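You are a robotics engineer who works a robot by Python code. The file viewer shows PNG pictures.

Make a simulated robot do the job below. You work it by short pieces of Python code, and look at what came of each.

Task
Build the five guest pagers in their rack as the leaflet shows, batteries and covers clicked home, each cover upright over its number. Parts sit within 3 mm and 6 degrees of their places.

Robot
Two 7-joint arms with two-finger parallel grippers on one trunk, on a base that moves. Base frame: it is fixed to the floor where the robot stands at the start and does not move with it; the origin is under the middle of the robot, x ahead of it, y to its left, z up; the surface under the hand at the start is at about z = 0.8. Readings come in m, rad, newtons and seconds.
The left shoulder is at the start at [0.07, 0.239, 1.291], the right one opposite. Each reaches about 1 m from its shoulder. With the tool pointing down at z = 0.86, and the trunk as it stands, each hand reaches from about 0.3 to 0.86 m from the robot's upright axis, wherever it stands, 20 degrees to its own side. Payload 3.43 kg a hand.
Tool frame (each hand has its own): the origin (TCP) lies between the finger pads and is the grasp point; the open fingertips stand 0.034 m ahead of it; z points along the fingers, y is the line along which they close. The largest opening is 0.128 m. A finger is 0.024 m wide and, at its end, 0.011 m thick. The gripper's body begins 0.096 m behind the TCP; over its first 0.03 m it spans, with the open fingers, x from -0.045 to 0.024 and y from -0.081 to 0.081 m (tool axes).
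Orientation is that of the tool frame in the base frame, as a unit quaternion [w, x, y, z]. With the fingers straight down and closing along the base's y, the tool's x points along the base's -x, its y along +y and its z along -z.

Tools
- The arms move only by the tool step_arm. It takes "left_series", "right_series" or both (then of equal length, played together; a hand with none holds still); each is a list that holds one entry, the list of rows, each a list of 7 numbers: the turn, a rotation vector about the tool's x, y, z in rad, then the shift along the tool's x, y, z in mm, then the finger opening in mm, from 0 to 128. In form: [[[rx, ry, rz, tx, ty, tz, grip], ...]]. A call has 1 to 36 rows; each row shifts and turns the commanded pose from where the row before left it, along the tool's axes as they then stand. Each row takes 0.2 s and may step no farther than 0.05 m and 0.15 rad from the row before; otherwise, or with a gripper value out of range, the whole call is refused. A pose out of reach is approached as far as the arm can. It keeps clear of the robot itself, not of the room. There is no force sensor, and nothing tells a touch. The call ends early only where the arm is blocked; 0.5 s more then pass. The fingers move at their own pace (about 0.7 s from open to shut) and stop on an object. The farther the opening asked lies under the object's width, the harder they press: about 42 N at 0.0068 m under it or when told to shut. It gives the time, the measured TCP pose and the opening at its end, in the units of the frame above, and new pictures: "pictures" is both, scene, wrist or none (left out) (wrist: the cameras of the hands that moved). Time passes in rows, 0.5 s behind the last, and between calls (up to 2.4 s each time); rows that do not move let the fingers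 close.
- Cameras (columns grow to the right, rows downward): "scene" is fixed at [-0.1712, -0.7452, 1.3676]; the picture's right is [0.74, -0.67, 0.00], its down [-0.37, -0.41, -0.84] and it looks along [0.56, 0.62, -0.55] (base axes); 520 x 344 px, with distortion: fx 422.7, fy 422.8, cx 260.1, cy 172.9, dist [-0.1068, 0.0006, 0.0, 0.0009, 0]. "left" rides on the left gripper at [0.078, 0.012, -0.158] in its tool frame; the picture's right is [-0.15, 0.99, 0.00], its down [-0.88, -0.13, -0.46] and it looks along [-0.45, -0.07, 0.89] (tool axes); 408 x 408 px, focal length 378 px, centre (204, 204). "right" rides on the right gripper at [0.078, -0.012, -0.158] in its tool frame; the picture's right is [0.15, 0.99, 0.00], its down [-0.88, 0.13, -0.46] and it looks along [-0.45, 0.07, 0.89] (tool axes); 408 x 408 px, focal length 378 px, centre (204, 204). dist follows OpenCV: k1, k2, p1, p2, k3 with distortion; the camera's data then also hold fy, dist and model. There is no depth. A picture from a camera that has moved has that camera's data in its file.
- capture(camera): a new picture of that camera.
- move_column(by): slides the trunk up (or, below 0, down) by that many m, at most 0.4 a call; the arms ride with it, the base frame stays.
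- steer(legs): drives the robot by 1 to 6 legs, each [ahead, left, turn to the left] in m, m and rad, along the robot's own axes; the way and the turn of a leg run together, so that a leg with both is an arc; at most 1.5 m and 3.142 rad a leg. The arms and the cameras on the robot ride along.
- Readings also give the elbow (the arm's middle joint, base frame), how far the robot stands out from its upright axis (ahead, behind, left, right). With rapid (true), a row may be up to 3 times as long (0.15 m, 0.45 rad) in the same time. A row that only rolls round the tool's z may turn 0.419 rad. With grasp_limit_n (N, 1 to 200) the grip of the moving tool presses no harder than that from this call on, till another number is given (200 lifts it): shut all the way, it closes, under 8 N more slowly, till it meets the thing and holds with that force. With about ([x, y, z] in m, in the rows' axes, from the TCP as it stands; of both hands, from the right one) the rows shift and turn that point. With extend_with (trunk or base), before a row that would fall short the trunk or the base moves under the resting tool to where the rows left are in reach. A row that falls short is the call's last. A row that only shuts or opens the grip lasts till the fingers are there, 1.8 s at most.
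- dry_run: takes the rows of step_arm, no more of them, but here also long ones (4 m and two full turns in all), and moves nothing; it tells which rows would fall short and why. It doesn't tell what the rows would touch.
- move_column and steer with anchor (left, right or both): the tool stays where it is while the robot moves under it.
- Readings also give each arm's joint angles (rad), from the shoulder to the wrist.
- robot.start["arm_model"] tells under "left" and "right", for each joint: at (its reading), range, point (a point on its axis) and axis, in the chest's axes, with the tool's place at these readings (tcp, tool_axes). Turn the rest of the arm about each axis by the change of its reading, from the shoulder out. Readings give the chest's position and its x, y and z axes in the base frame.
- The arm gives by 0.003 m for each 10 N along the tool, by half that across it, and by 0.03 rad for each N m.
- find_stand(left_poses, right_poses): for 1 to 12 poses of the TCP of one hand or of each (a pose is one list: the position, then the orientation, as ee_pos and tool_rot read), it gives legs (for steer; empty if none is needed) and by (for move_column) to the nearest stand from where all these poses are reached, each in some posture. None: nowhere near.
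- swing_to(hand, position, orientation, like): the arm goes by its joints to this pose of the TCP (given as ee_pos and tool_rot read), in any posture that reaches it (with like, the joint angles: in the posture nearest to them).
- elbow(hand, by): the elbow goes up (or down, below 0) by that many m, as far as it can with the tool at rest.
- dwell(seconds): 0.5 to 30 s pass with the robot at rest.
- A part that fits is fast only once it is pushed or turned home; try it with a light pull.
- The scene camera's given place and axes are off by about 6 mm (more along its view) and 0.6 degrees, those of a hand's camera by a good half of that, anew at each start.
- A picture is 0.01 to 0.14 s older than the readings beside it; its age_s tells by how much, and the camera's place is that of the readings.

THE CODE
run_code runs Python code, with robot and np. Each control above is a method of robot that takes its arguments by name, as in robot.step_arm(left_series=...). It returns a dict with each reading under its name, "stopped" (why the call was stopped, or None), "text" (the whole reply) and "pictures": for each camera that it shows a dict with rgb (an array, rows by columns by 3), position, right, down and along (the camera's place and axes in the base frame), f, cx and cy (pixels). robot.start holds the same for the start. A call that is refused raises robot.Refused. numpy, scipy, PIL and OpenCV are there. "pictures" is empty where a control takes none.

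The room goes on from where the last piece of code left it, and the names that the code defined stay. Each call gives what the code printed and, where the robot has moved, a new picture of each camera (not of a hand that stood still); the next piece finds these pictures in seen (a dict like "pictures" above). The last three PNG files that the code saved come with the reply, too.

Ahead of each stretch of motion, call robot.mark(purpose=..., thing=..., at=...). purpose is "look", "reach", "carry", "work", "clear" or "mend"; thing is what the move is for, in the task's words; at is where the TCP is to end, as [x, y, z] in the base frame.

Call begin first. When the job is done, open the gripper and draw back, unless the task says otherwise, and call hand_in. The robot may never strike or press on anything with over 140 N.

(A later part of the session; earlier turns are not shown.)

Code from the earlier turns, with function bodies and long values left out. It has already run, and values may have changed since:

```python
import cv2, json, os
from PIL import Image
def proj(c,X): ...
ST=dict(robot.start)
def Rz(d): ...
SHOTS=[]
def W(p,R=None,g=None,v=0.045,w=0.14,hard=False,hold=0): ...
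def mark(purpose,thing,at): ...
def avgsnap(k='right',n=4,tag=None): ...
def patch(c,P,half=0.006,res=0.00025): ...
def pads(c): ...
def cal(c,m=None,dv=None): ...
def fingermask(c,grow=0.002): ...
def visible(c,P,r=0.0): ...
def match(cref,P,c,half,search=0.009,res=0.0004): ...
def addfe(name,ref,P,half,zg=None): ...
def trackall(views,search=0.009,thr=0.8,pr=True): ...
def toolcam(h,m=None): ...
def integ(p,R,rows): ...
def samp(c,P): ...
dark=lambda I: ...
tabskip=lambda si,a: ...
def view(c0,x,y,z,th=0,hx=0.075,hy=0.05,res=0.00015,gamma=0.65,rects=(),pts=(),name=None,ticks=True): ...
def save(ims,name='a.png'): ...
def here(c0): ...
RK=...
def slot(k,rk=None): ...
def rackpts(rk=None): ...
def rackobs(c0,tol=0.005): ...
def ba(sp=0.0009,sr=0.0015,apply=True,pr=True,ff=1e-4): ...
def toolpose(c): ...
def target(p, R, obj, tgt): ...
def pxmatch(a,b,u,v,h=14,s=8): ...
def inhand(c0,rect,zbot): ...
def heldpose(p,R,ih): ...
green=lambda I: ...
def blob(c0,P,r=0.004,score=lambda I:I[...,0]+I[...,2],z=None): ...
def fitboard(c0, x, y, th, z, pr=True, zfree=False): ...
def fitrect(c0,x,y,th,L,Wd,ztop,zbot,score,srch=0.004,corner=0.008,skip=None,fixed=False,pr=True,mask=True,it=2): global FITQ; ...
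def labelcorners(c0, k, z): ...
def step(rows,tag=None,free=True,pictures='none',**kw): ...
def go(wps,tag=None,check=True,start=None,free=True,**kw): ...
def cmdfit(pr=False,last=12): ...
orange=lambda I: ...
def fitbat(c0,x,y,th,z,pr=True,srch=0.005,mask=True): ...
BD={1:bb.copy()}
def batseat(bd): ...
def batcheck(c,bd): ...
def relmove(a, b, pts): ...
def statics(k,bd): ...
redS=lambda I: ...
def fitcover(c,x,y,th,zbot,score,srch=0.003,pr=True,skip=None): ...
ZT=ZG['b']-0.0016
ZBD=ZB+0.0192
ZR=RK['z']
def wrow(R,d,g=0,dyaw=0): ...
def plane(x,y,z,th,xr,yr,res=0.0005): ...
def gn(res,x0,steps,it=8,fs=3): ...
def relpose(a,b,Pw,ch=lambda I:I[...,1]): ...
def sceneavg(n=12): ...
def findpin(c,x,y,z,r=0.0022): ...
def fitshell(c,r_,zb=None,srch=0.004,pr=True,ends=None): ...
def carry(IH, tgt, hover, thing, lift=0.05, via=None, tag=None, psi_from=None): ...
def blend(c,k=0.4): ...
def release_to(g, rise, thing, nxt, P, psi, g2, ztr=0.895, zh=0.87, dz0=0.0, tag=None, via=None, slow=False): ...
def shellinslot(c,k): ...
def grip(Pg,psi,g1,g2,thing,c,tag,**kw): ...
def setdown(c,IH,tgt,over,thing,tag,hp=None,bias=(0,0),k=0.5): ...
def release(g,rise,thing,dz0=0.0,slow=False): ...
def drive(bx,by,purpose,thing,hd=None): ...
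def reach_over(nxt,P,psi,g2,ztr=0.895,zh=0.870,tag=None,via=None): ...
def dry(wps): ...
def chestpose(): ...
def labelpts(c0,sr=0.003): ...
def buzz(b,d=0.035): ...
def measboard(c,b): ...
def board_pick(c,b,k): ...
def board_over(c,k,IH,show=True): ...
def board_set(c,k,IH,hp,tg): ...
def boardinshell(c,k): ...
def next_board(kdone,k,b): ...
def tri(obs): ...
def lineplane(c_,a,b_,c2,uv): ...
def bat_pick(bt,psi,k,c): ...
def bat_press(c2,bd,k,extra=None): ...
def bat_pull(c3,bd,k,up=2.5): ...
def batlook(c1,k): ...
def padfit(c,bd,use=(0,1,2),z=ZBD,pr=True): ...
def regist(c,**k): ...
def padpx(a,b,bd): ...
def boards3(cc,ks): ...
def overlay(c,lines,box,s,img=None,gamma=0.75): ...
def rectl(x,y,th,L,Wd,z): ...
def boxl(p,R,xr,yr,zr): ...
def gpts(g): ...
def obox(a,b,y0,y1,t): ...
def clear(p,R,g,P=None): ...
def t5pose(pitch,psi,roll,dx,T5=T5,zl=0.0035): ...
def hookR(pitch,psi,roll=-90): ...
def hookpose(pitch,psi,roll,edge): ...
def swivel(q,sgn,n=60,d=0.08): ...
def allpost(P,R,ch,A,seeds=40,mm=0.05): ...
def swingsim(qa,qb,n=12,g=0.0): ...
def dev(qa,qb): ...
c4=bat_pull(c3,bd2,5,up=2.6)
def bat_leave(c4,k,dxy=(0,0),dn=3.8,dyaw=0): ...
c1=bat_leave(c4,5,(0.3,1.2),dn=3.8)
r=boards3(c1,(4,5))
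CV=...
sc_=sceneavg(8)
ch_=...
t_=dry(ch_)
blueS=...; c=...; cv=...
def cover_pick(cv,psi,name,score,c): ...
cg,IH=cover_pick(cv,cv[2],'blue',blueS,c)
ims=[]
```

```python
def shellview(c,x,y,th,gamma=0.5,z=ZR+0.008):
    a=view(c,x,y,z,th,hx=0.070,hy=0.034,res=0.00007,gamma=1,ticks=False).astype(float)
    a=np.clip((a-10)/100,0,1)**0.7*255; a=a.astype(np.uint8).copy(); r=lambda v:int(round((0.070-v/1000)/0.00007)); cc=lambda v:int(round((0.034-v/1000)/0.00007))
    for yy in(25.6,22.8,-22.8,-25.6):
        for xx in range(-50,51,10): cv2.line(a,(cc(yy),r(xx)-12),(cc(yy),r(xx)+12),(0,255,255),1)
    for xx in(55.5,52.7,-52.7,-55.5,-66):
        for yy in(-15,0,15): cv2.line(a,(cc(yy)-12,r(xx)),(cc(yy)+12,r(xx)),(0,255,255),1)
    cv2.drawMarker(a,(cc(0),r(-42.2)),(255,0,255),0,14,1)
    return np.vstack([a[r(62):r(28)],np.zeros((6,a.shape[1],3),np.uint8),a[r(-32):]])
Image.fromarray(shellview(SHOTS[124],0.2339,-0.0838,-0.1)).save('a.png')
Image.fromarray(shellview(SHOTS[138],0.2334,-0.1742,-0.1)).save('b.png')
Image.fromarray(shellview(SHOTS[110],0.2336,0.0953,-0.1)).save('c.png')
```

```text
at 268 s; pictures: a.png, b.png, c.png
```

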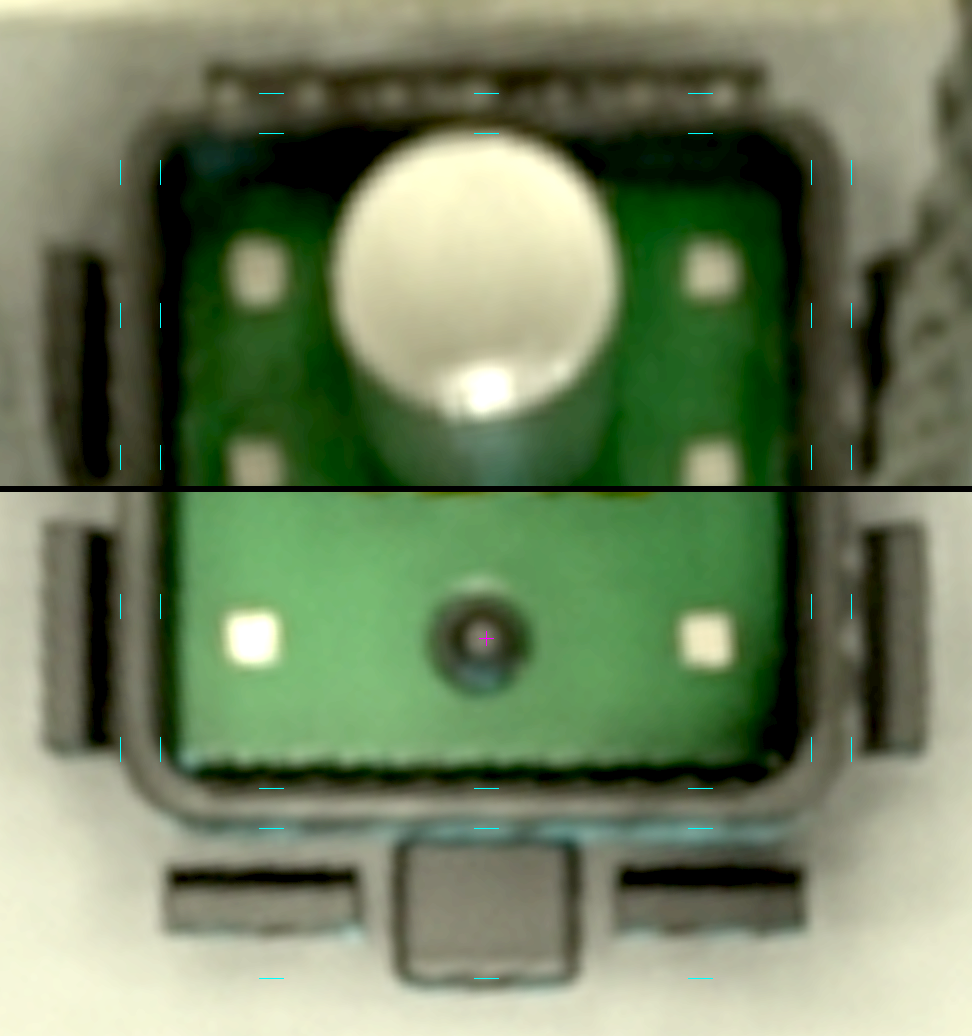

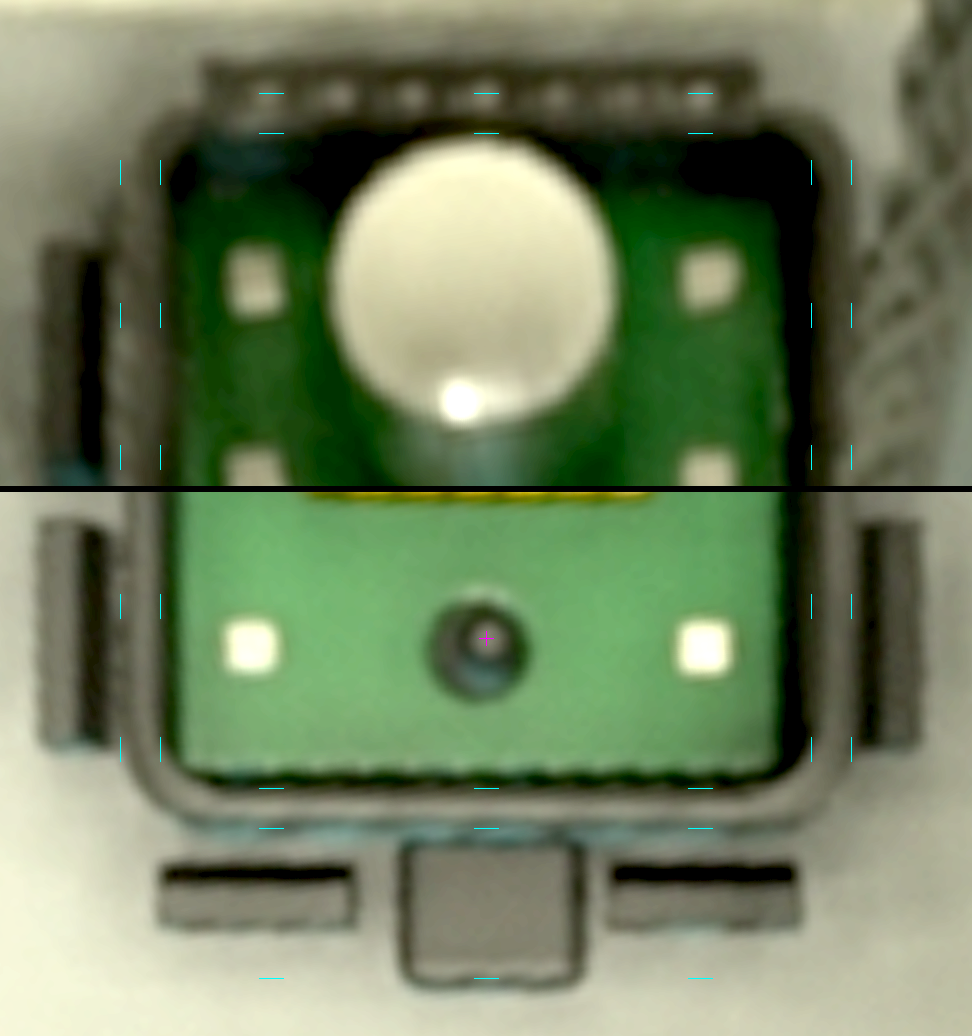

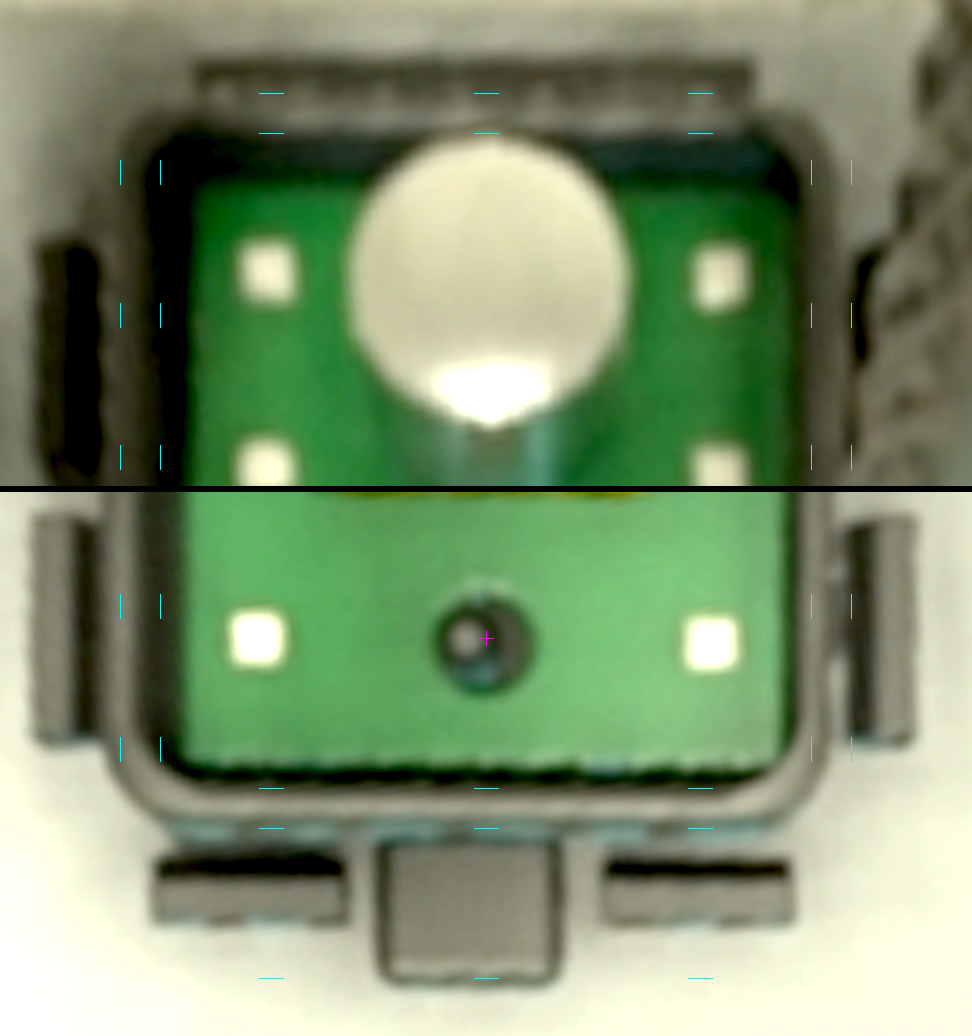

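```python
SHR={4:(124,(0.2338,-0.08372,-0.32)),5:(138,(0.2333,-0.17465,-0.42)),2:(110,(0.2335,0.09625,-0.55))}
def shift_between(a,b,x,y,z,xr,yr,s=0.003,res=0.0001):
    def sm(c,xr,yr):
        uv=proj(cal(c),plane(x,y,z,0,xr,yr,res)).astype(np.float32); return cv2.remap(c['rgb'].astype(np.float32).mean(-1),uv[...,0],uv[...,1],cv2.INTER_CUBIC)
    T=sm(a,xr,yr); I=sm(b,(xr[0]-s,xr[1]+s),(yr[0]-s,yr[1]+s)); m=cv2.matchTemplate(I,T,cv2.TM_CCOEFF_NORMED); i,j=np.unravel_index(m.argmax(),m.shape)
    return np.array([i*res-s,j*res-s]),float(m.max())
def shell_in(c,k):
    n,sh=SHR[k]; d,q=shift_between(SHOTS[n],c,sh[0],sh[1],ZR+0.004,(-0.069,-0.0615),(-0.008,0.008),s=0.0025)
    g=[shift_between(SHOTS[n],c,sh[0],sh[1],ZR+0.004,(-0.0655,-0.0605),yr,s=0.0025) for yr in((0.0075,0.025),(-0.025,-0.0075))]
    print('tab shift',(d*1000).round(2),round(q,2),'guides',[((a*1000).round(2).tolist(),round(b,2)) for a,b in g])
    return (sh[0]+d[0],sh[1]+d[1],sh[2])
def cover_over(IH,k,name,score,lift=0.06):
    sh=SHR[k][1]; c=carry(IH,(sh[0],sh[1],0.825,sh[2]),0.013,name+' cover',lift=lift,tag=name+' over'); return c
def cover_look(c,IH,k,score):
    sh=shell_in(c,k); hp=heldpose(*here(c),IH)
    r=fitcover(c,hp[0],hp[1],hp[3],hp[2],score,srch=0.002,skip=lambda si,a:si>=2 and a>-0.03 and a<0.04)
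    print('held',(np.array(hp[:3])*1000).round(2),round(hp[3],2),'shell',(np.array(sh[:2])*1000).round(2),sh[2])
    save([view(c,sh[0],sh[1],hp[2],sh[2],hx=0.08,hy=0.045,res=0.00016,gamma=0.55,rects=[(hp[0],hp[1],hp[3],0.1165,0.0577,hp[2]+0.001,(255,0,255)),(hp[0],hp[1],hp[3],0.1165,0.0577,hp[2]+0.015,(0,255,0))])])
    return sh,hp,r
c=cover_over(IH,4,'blue',blueS); print(pxmatch(cg,c,190,205,14,5),pxmatch(cg,c,212,135,14,5)); sh,hp,r=cover_look(c,IH,4,blueS)
```

```text
11 rows; err mm [0.7 0.3 0.3] deg [ 0.34 -0.    0.06]
t 270.4 right p [233.5 -83.2 877.7] yaw -0.23 z [ 0.     0.006 -1.   ] g 0.0577 q [ 0.87  1.43 -1.78  2.33 -2.36  1.04 -1.22] elb [ 0.305 -0.352  1.305]
shot 141 feats 1 label pts 31 [3, 4] dv [-1.1  0.3  0.9  0.5  0.8 -0.8] rms 0.34 tool [232.7 -82.5 879. ]
[-0.02 -0.11  0.99] [0.04 0.   0.99]
tab shift [ 0.1 -0.2] 0.99 guides [([0.1, 0.2], 0.96), ([0.2, -0.3], 0.97)]
rect x 233.7 y -82.3 th -0.22 L 115.7 W 57.4 n [38 38 26 26] med res [0.09, 0.1, 0.1, 0.2]
held [233.69 -82.37 839.64] -0.39 shell [233.9  -83.92] -0.32
at 270 s; pictures: scene, right, a.png
```

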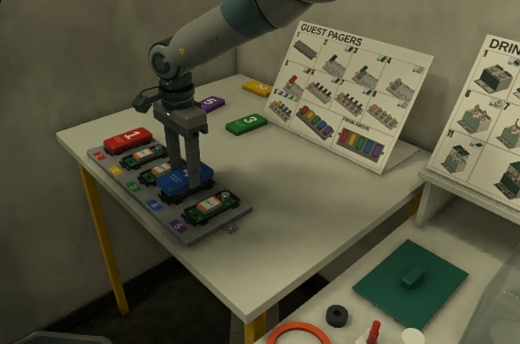

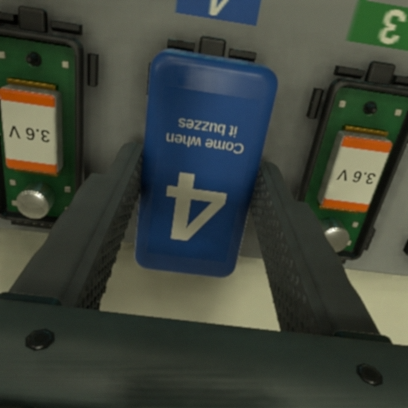

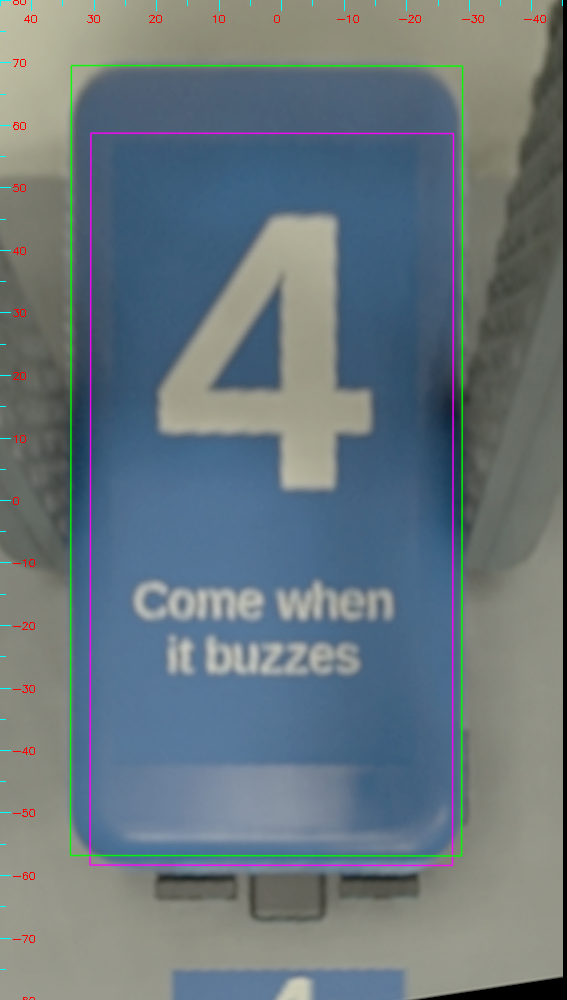

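```python
ch_=c
c2=setdown(c,IH,(sh[0],sh[1]+0.00005,0.825,sh[2]),0.002,'blue cover','blue down',hp=(hp[0],hp[1],hp[2],-0.3),k=0.6)
def inhand_tilt(a,b,IH):
    hp=heldpose(*here(a),IH); b2=dict(b); return relpose(a,b,plane(hp[0],hp[1],hp[2]+0.0184,hp[3],(-0.036,0.042),(-0.021,0.021)),ch=lambda I:I.mean(-1))
print('in hand',inhand_tilt(ch_,c2,IH)); sh2,hp2,r2=cover_look(c2,IH,4,blueS)
```

```text
seen off [-0.21  1.5  16.64] move [  0.12  -1.09 -16.07] -0.02
5 rows; err mm [ 0.1 -0.2 -2.2] deg [-0.34  0.    0.15]
t 272.4 right p [233.  -84.2 860.2] yaw -0.23 z [-0.    -0.006 -1.   ] g 0.0577 q [ 0.84  1.4  -1.79  2.3  -2.38  1.02 -1.2 ] elb [ 0.307 -0.346  1.297]
shot 142 feats 0 label pts 31 [3, 4] dv [-0.6  0.1  0.6  0.4  0.5 -0.6] rms 0.17 tool [232.5 -83.5 861.1]
now off [-0.43  0.03 -3.28] -0.07 cmd z below reading -1.3
in hand (array([0.  , 0.  , 0.01]), array([ 0.05, -0.03, -0.  ]), 0.73)
tab shift [ 0.  -0.1] 0.99 guides [([0.0, 0.1], 0.97), ([0.0, -0.1], 0.98)]
rect x 232.5 y -84.0 th -0.47 L 117.5 W 57.7 n [38 38 28 28] med res [0.1, 0.1, 0.08, 0.27]
held [233.47 -83.84 821.72] -0.39 shell [233.8  -83.82] -0.32
at 272 s; pictures: scene, right, a.png
```

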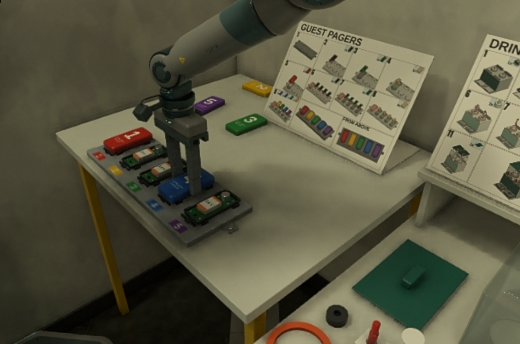

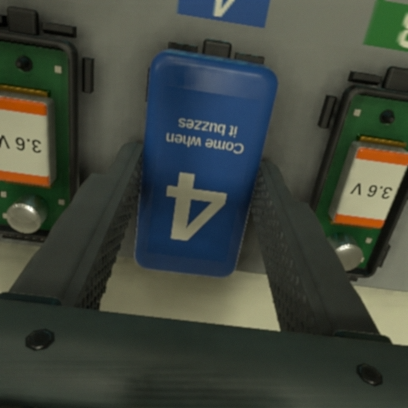

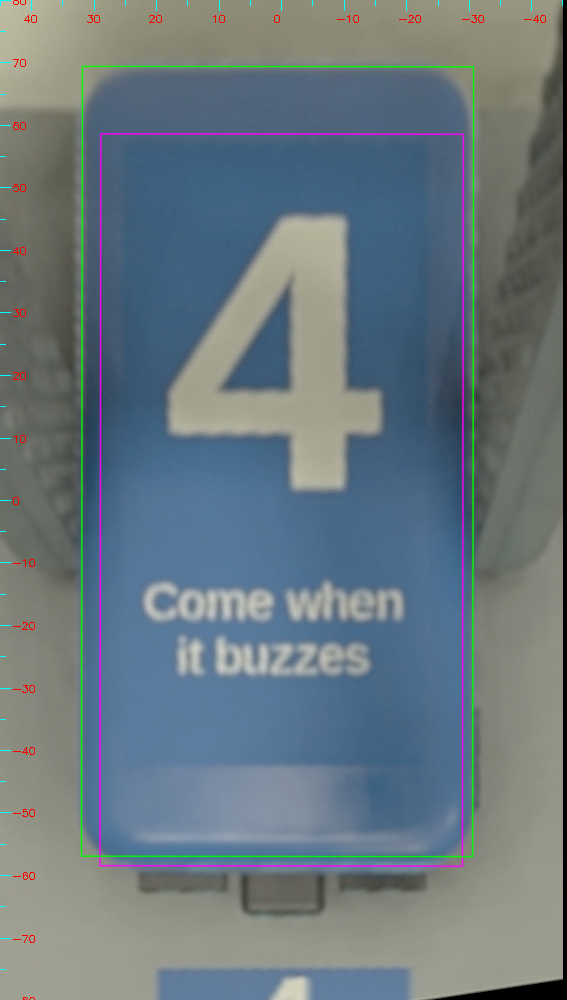

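```python
def cover_press(c2,name,extra):
    pc,Rc=cmdfit(); pr=np.array(ST['right_ee_pos'])
    mark('work',name+' cover',pr-[0,0,0.002])
    step([wrow(Rc,[0,0,-extra/3])]*3,name+' press',False); c3=avgsnap(tag=name+' press'); regist(c3)
    print('reading',(np.array(ST['right_ee_pos'])*1000).round(1),'cmd below',round((ST['right_ee_pos'][2]-cmdfit()[0][2])*1000,1)); return c3
def nbz(cc,ks):
    out=[]
    for k in ks:
        b,kk=padfit(cc,BD[k],z=ZBD+0.0008,pr=False); t=cal(cc); out.append((t['position'][2]-ZBD-0.0008)/kk*1000)
    return np.round(out,2)
c3=cover_press(c2,'blue',14.0)
print('in hand',inhand_tilt(c2,c3,IH)); print('cam above boards',nbz(c2,(3,5)),nbz(c3,(3,5))); shell_in(c3,4)
print((np.array(heldpose(*here(c3),IH)[:3])*1000).round(2))
```

```text
shot 143 feats 0 label pts 32 [3, 4] dv [-0.2 -0.5  0.2  0.1  0.2 -0.5] rms 0.14 tool [232.2 -83.6 859.2]
reading [232.4 -82.9 858.8] cmd below 11.3
in hand (array([ 0.29, -0.06,  2.51]), array([ 0.47,  0.68, -0.03]), 1.55)
cam above boards [192.02 193.98] [188.78 191.02]
tab shift [-0.4 -0.3] 0.99 guides [([0.0, 0.1], 0.96), ([0.1, -0.3], 0.96)]
[233.47 -84.03 819.9 ]
at 273 s; pictures: scene
```

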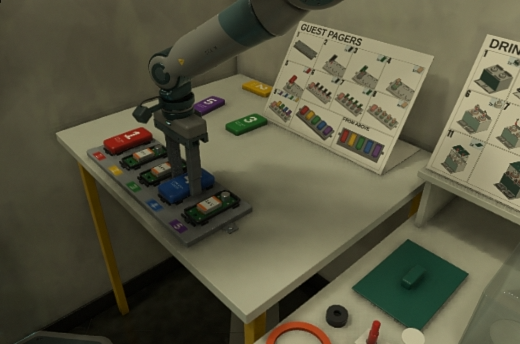

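```python
def cover_pull(c3,name,k,up=3.0):
    pc,Rc=cmdfit(); pr=np.array(ST['right_ee_pos']); d=(pr[2]-pc[2])*1000+up
    mark('work',name+' cover',pr+[0,0,up/1000])
    step([wrow(Rc,[0,0,d*0.6]),wrow(Rc,[0,0,d*0.4])],name+' pull',False); c4=avgsnap(tag=name+' pull'); regist(c4)
    print('reading',(np.array(ST['right_ee_pos'])*1000).round(1)); return c4
def tabcmp(cs,k):
    ims=[]; sh=SHR[k][1]
    u,v=proj(cal(cs[0]),np.array([sh[0]-0.063,sh[1],ZR+0.004])); u=int(round(u)); v=int(round(v))
    for cc in cs:
        o=cv2.resize(cc['rgb'][max(0,v-40):v+25,u-60:u+60],None,fx=7,fy=7,interpolation=cv2.INTER_CUBIC); ims.append((np.clip(o/150.,0,1)**0.7*255).astype(np.uint8))
    Image.fromarray(np.vstack(ims)).save('a.png'); return u,v
c4=cover_pull(c3,'blue',4,up=4.0)
print('in hand',inhand_tilt(c3,c4,IH),inhand_tilt(c2,c4,IH)); print('cam above boards',nbz(c3,(3,5)),nbz(c4,(3,5)))
u,v=tabcmp([c3,c4],4); print('tab px',pxmatch(c3,c4,u,v-4,6,6),'label px',pxmatch(c3,c4,u+10,v-28,7,6))
```

```text
shot 144 feats 0 label pts 31 [3, 4] dv [-1.5 -0.1  0.7  0.4  0.7 -0. ] rms 0.2 tool [232.6 -84.6 860.6]
reading [233.9 -84.9 860.2]
in hand (array([0.04, 0.03, 0.33]), array([-0.07, -0.06,  0.  ]), 1.26) (array([ 0.34, -0.03,  2.84]), array([ 0.32,  0.61, -0.03]), 1.39)
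cam above boards [188.78 191.02] [192.18 193.66]
tab px [-0.51 -0.17  0.99] label px [1.96 0.15 0.99]
at 275 s; pictures: scene, a.png
```

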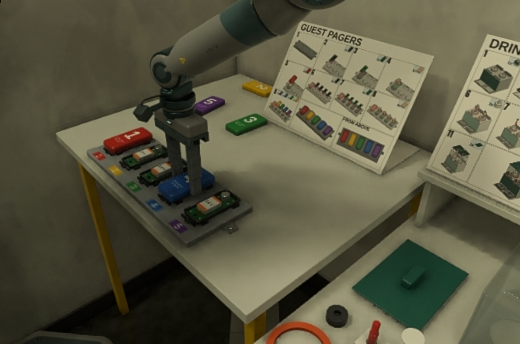

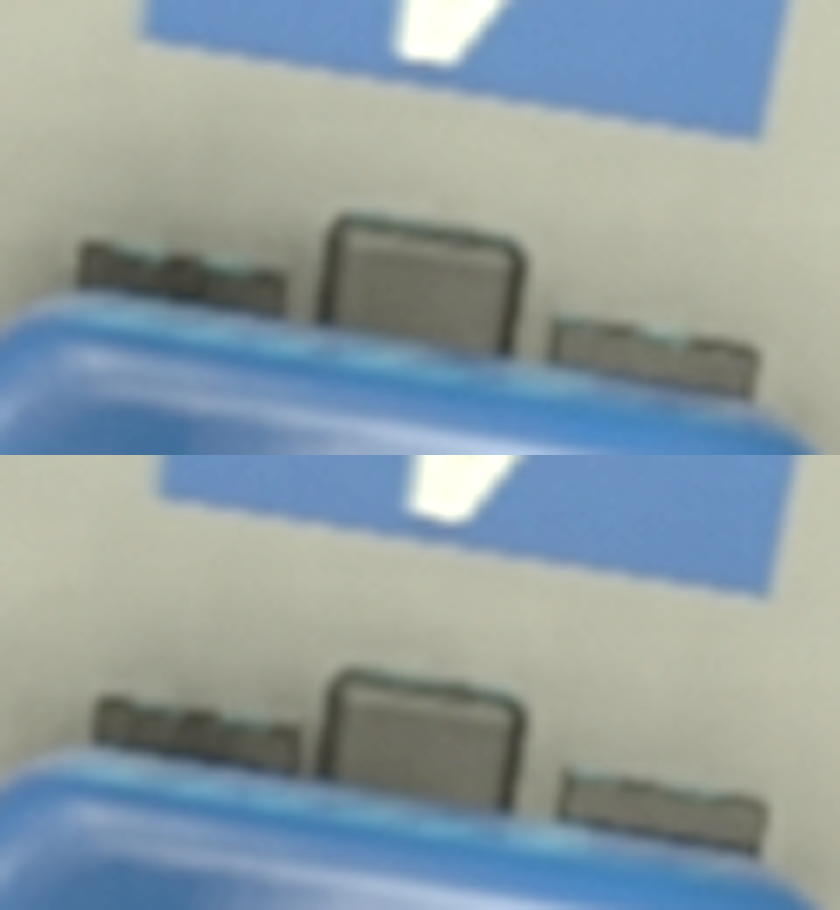

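```python
sc_up=sceneavg(24); ts=cal(SHOTS[8])
def scenecmp(ims,k,name='a.png'):
    sh=SHR[k][1]; u,v=proj(ts,np.array([sh[0]-0.05,sh[1],ZR+0.004])); u=int(round(u)); v=int(round(v)); out=[]
    for I in ims:
        o=cv2.resize(np.array(I[v-20:v+16,u-18:u+30],np.float32),None,fx=16,fy=16,interpolation=cv2.INTER_CUBIC); o=(np.clip(o/140.,0,1)**0.7*255).astype(np.uint8).copy()
        for dz,col in((0.0,(0,255,255)),):
            q=(proj(ts,np.array(rectl(sh[0]-0.061,sh[1],0,0.011,0.013,ZR+0.004+dz)))-[u-18,v-20]+0.5)*16-0.5
            for a in q[:4]: cv2.circle(o,tuple(int(round(x)) for x in a),2,col,-1)
        out.append(o)
    Image.fromarray(np.hstack(out)).save(name)
scenecmp([sc_,sc_up],4)
print(proj(ts,np.array([0.172,-0.084,ZR+0.007]))-proj(ts,np.array([0.172,-0.084,ZR+0.004])))
```

```text
[-0.172 -1.13 ]
at 275 s; pictures: a.png
```

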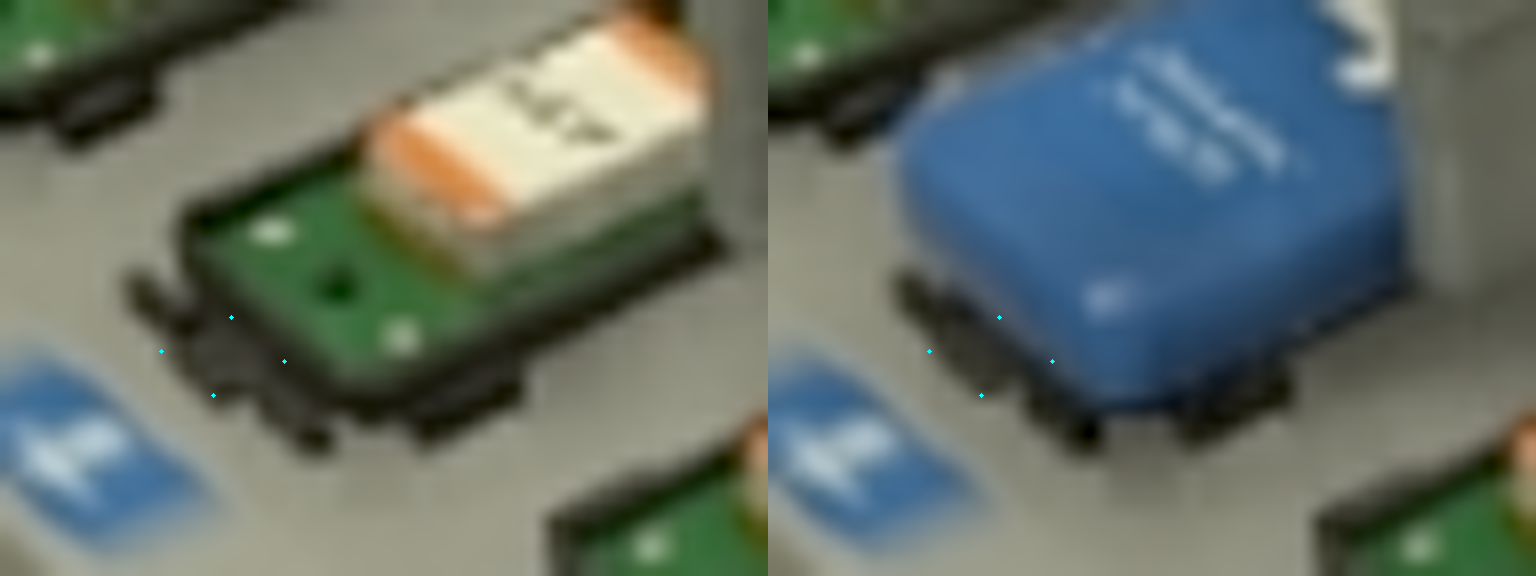

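```python
def cover_leave(c4,name,k,dxy,dn,dyaw=0):
    p,R=cmdfit(); P=p+[dxy[0]/1000,dxy[1]/1000,-dn/1000]; R2=Rz(dyaw)@R
    mark('clear',name+' cover',P+[0,0,0.034])
    go([W(P+[0,0,dn/1000-0.0008],R2,hard=True),W(P,hard=True,hold=1),W(P,g=67,hard=True),W(P+[0,0,0.014],g=68,v=0.014,hard=True),W(P+[0,0,0.034],g=76,v=0.02,hard=True)],start=(p,R),tag=name+' left')
    c1=avgsnap(tag=name+' left'); regist(c1); return c1
def cover_final(c1,k,score):
    S=slot(k); r=fitcover(c1,S[0],S[1],RK['th'],0.8216,score,srch=0.003); print('cover off slot',((r[:2]-S[:2])*1000).round(2),round(r[2]-RK['th'],2))
    if k in SHR: print('shell off slot',((np.array(shell_in(c1,k)[:2])-S[:2])*1000).round(2))
    save([view(c1,S[0],S[1],0.8216,0,hx=0.09,hy=0.045,res=0.00018,gamma=0.55,rects=[(S[0],S[1],RK['th'],0.1165,0.0577,0.8226,(255,0,255)),(S[0],S[1],RK['th'],0.1165,0.0577,0.8366,(0,255,0))])])
    return r
print(np.array(shell_in(c4,4)[:2])*1000,slot(4)*1000)
c1=cover_leave(c4,'blue',4,(-0.9,0.9),4.6); r=cover_final(c1,4,blueS)
sc_dn=sceneavg(24); scenecmp([sc_up,sc_dn],4,'b.png')
```

```text
tab shift [-0.3 -1. ] 0.99 guides [([0.0, 0.1], 0.97), ([0.0, -0.4], 0.96)]
[233.5  -84.72] [232.706 -83.698 816.74 ]
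6 rows; err mm [ 0.3 -0.2 -2.3] deg [-0.14 -0.13  0.01]
t 276.4 right p [232.5 -84.  889.9] yaw -0.34 z [ 0.002 -0.006 -1.   ] g 0.0756 q [ 0.86  1.44 -1.75  2.36 -2.34  1.07 -1.23] elb [ 0.3   -0.358  1.311]
shot 145 feats 0 label pts 35 [3, 4] dv [-0.5 -0.1  0.7  0.6  0.6 -0.6] rms 0.35 tool [232.1 -84.2 891.1]
rect x 233.1 y -83.7 th -0.54 L 118.0 W 57.6 n [38 38 98 98] med res [0.08, 0.11, 0.1, 0.1]
cover off slot [ 0.37 -0.04] -0.43
tab shift [-0.2  0. ] 0.99 guides [([0.1, 0.1], 0.96), ([0.1, -0.1], 0.97)]
shell off slot [ 0.89 -0.02]
at 276 s; pictures: scene, right, a.png, b.png
```

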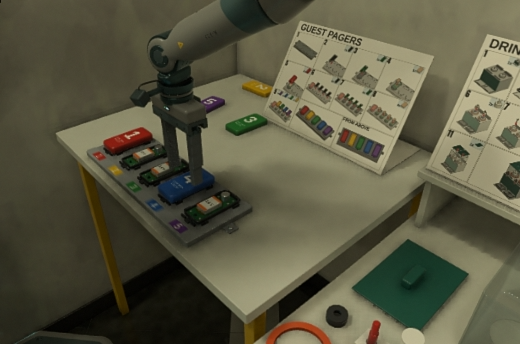

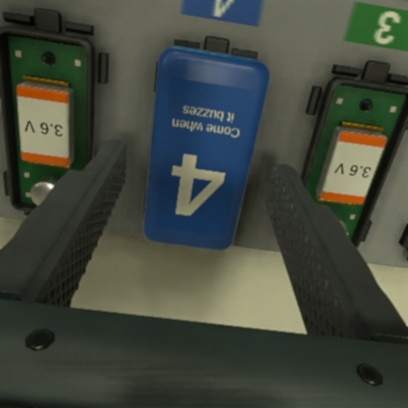

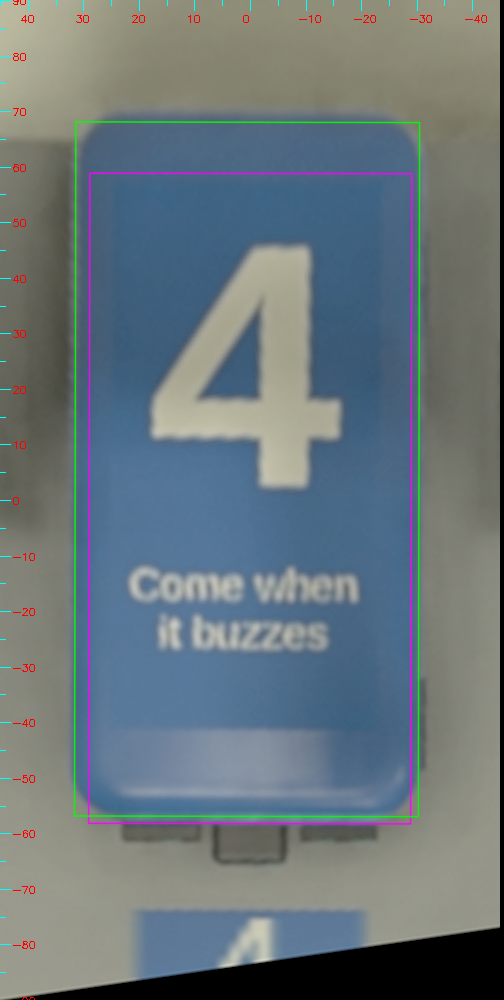

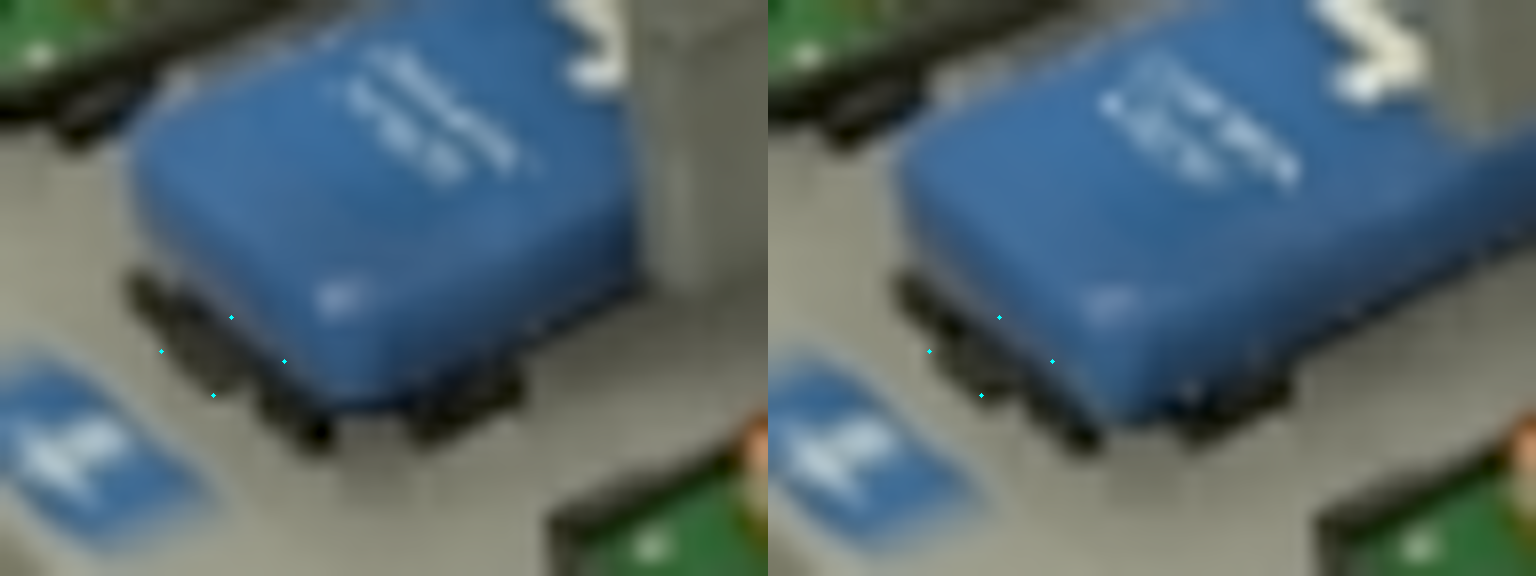

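```python
Image.fromarray(shellview(SHOTS[117],0.2305,0.0066,-0.1,z=ZR+0.009)).save('b.png')
c=reach_over('green cover',CV['green'],-2,80,zh=0.875,tag='green hover')
greenS=lambda I:(I[...,1]-I[...,0])/(I.mean(-1)+15)
cv=fitcover(c,*CV['green'],ZT,greenS,srch=0.006)
save([view(c,cv[0],cv[1],ZT+0.015,cv[2],hx=0.075,hy=0.045,res=0.00018,rects=[(cv[0],cv[1],cv[2],0.1165,0.0577,ZT+0.015,(0,255,0)),(cv[0],cv[1],cv[2],0.1165,0.0577,ZT+0.001,(255,0,255))])])
```

```text
10 rows; err mm [-0.9 -0.1 -2. ] deg [-0.11  0.23  0.28]
t 279.6 right p [552.1  77.9 873. ] yaw -1.72 z [-0.004 -0.002 -1.   ] g 0.0796 q [ 1.16  0.97 -1.62  1.22 -1.66  1.13 -2.06] elb [ 0.375 -0.168  1.258]
shot 146
rect x 550.5 y 80.2 th -1.57 L 116.1 W 57.0 n [37 37 97 97] med res [0.19, 0.01, 0.01, 0.0]
at 280 s; pictures: scene, right, b.png, a.png
```

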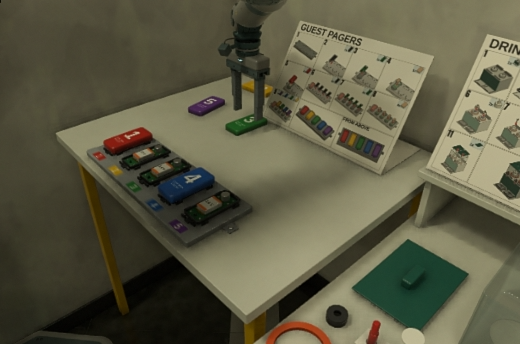

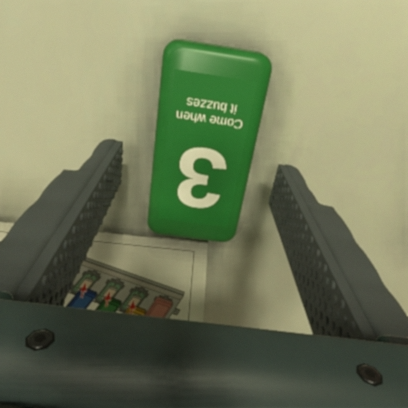

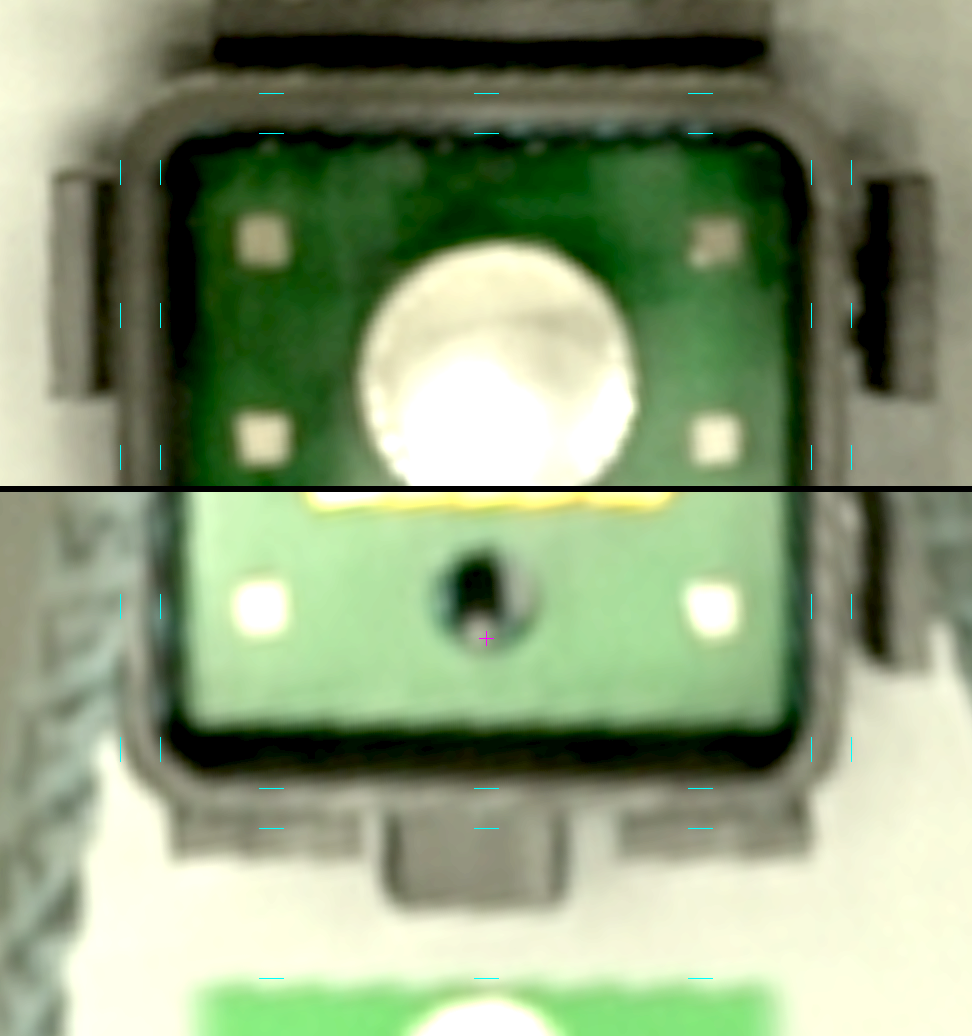

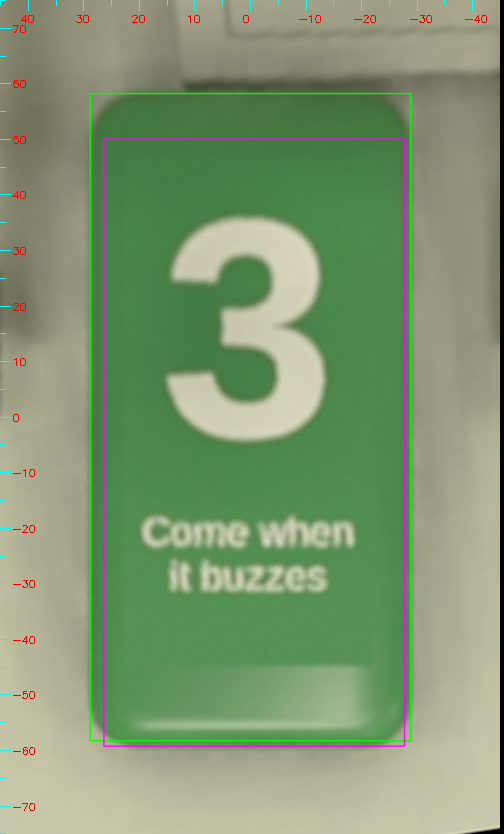

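```python
def shift2(a,Pa,b,Pb,xr,yr,s=0.003,res=0.0001):
    def sm(c,P,xr,yr):
        uv=proj(cal(c),plane(*P,0,xr,yr,res)).astype(np.float32); return cv2.remap(c['rgb'].astype(np.float32).mean(-1),uv[...,0],uv[...,1],cv2.INTER_CUBIC)
    T=sm(a,Pa,xr,yr); I=sm(b,Pb,(xr[0]-s,xr[1]+s),(yr[0]-s,yr[1]+s)); m=cv2.matchTemplate(I,T,cv2.TM_CCOEFF_NORMED); i,j=np.unravel_index(m.argmax(),m.shape)
    return np.array([i*res-s,j*res-s]),float(m.max())
SHR[3]=(None,(0.2328,0.0069,-0.1))
def shell_in(c,k):
    sh=SHR[k][1]; out=[]
    for j in(4,5,2):
        n,sr=SHR[j]; ta=np.array([sr[0],sr[1],ZR+0.004])+Rz(sr[2])@[-0.061,0,0]; tb=np.array([sh[0],sh[1],ZR+0.004])+Rz(sh[2])@[-0.061,0,0]
        d,q=shift2(SHOTS[n],ta,c,tb,(-0.008,-0.0005),(-0.0075,0.0075),s=0.0025); out.append([*(d*1000),q])
    out=np.array(out); print('tab shift by 3 templates',out.round(2).tolist()); d=out[:,:2].mean(0)/1000
    return (sh[0]+d[0],sh[1]+d[1],sh[2])
cg,IH=cover_pick(cv,cv[2],'green',greenS,c)
assert 0.055<ST['right_grip_width']<0.060
c=cover_over(IH,3,'green',greenS); print(pxmatch(cg,c,190,205,14,5),pxmatch(cg,c,212,135,14,5)); sh,hp,r=cover_look(c,IH,3,greenS)
```

```text
6 rows; err mm [-0.6 -0.3 -0.6] deg [-0.11  0.23 -0.15]
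t 281.5 right p [549.9  79.9 837. ] yaw -1.72 z [-0.004 -0.002 -1.   ] g 0.0578 q [ 1.1   0.93 -1.62  1.15 -1.66  1.08 -2.08] elb [ 0.371 -0.154  1.24 ]
shot 147 [550.143  80.525 837.535]
rect x 550.6 y 80.4 th -1.69 L 116.2 W 57.3 n [38 38 27 27] med res [0.09, 0.01, 0.03, 0.11]
[-0.58  -0.052 38.221] 0.09252584769305372 0.0578
12 rows; err mm [-1.4  0.7  0.4] deg [-0.   -0.23 -0.04]
t 284.5 right p [230.8   7.7 876.6] yaw -0.23 z [ 0.004 -0.    -1.   ] g 0.0575 q [ 0.95  1.21 -1.75  2.29 -2.28  1.18 -1.12] elb [ 0.338 -0.277  1.261]
shot 148 feats 0 label pts 34 [2, 3] dv [-0.7 -0.5  0.4  0.3  0.5  0.2] rms 0.23 tool [230.8   6.9 877.1]
[ 0.13 -0.01  1.  ] [-0.01  0.    0.97]
tab shift by 3 templates [[0.0, 0.5, 0.99], [0.1, 0.5, 0.99], [0.0, 0.4, 0.98]]
rect x 231.5 y 6.9 th -0.17 L 116.2 W 57.4 n [38 38 27 27] med res [0.09, 0.05, 0.09, 0.09]
held [231.56   6.94 838.86] -0.21 shell [232.83   7.37] -0.1
at 285 s; pictures: scene, right, a.png
```

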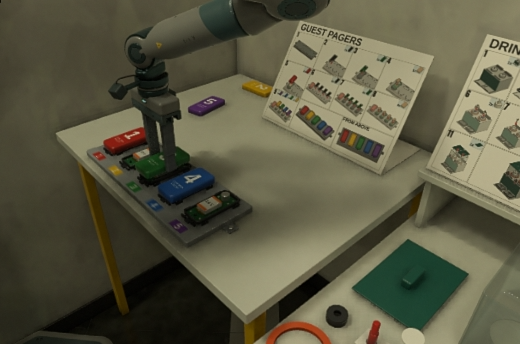

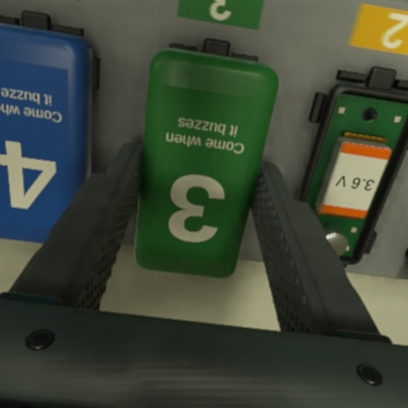

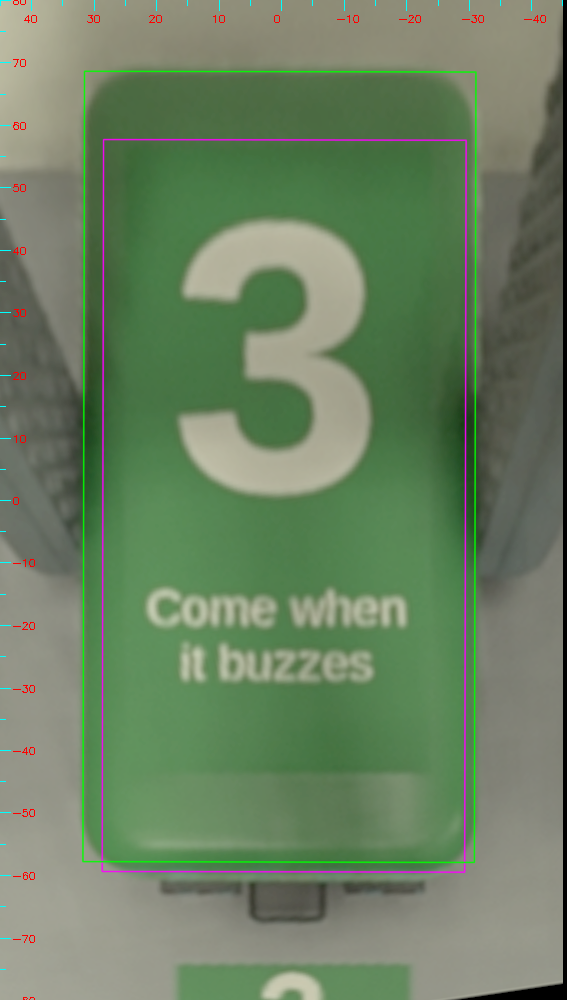

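```python
ch_=c
c2=setdown(c,IH,(sh[0],sh[1],0.825,sh[2]),0.002,'green cover','green down',k=0.6)
print('in hand',inhand_tilt(ch_,c2,IH)); sh2,hp2,r2=cover_look(c2,IH,3,greenS)
```

```text
seen off [-1.27 -0.43 15.86] move [  0.79   0.37 -15.52] 0.11
5 rows; err mm [ 1.4  1.6 -0.1] deg [-0.   -0.23 -0.04]
t 286.1 right p [233.5   8.9 861.1] yaw -0.23 z [ 0.004 -0.    -1.   ] g 0.0575 q [ 0.93  1.19 -1.76  2.25 -2.3   1.16 -1.12] elb [ 0.339 -0.274  1.251]
shot 149 feats 0 label pts 31 [2, 3] dv [-1.  -0.7  0.1  0.   0.3  0.1] rms 0.17 tool [232.4   7.7 861.1]
now off [ 0.25  0.32 -2.14] -0.12 cmd z below reading 0.4
in hand (array([-0.01,  0.  ,  0.01]), array([ 0.07, -0.  ,  0.  ]), 0.57)
tab shift by 3 templates [[0.0, 0.5, 0.99], [0.1, 0.5, 0.98], [0.0, 0.4, 0.98]]
rect x 233.0 y 7.6 th -0.14 L 116.2 W 57.4 n [38 38 27 27] med res [0.1, 0.01, 0.1, 0.09]
held [233.09   7.68 822.86] -0.22 shell [232.83   7.37] -0.1
at 286 s; pictures: scene, right, a.png
```

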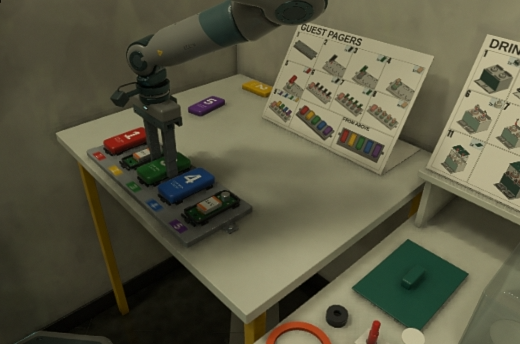

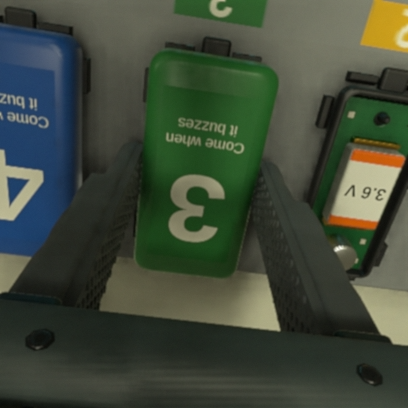

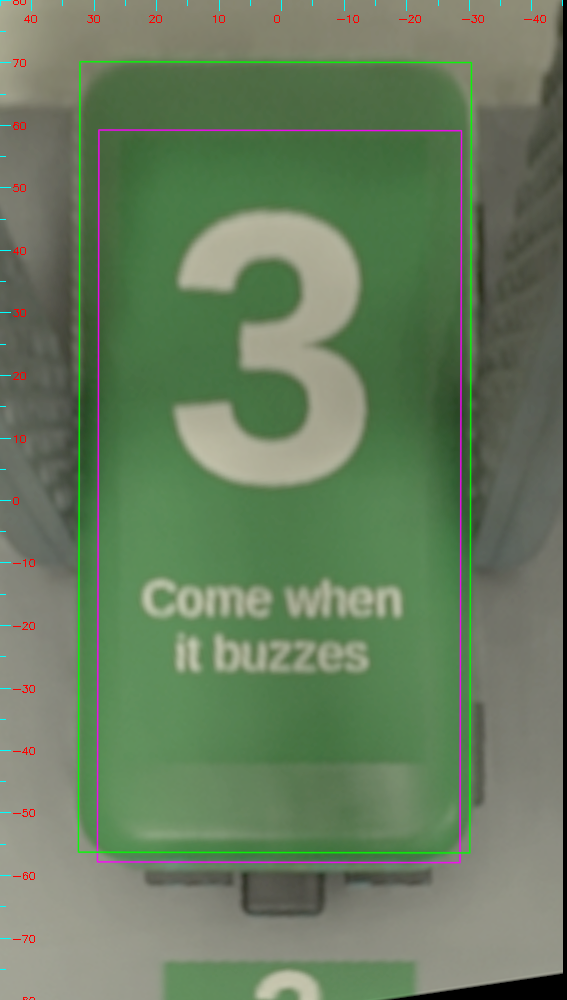

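```python
c3=cover_press(c2,'green',13.5)
print('in hand',inhand_tilt(c2,c3,IH)); print('cam above boards',nbz(c2,(2,)),nbz(c3,(2,))); shell_in(c3,3)
sc_dn=sceneavg(16)
c4=cover_pull(c3,'green',3,up=4.0)
print('in hand',inhand_tilt(c3,c4,IH)); print('cam above boards',nbz(c4,(2,))); s4=shell_in(c4,3); print(np.array(s4[:2])*1000,slot(3)*1000)
sc_up=sceneavg(16); scenecmp([sc_dn,sc_up],3,'b.png'); u,v=tabcmp([c3,c4],3)
```

```text
shot 150 feats 0 label pts 33 [2, 3] dv [ 0.1 -0.2  0.7  0.5  0.3 -0.5] rms 0.22 tool [232.3   7.8 859. ]
reading [231.5   7.8 858. ] cmd below 10.9
in hand (array([ 0.08, -0.02,  0.06]), array([-0.01,  0.36, -0.05]), 1.08)
cam above boards [191.69] [190.13]
tab shift by 3 templates [[-0.1, 0.5, 0.99], [0.0, 0.5, 0.98], [-0.1, 0.4, 0.98]]
shot 151 feats 0 label pts 31 [2, 3] dv [-0.8  0.3  0.3  0.4  0.4 -0.5] rms 0.2 tool [232.2   7.3 861.1]
reading [232.3   6.4 861. ]
in hand (array([-0.02,  0.01,  0.14]), array([ 0.06,  0.13, -0.  ]), 0.74)
cam above boards [192.18]
tab shift by 3 templates [[-0.4, 0.5, 0.99], [-0.2, 0.5, 0.98], [-0.4, 0.4, 0.98]]
[232.467   7.367] [232.882   6.349 816.74 ]
at 288 s; pictures: scene, b.png, a.png
```

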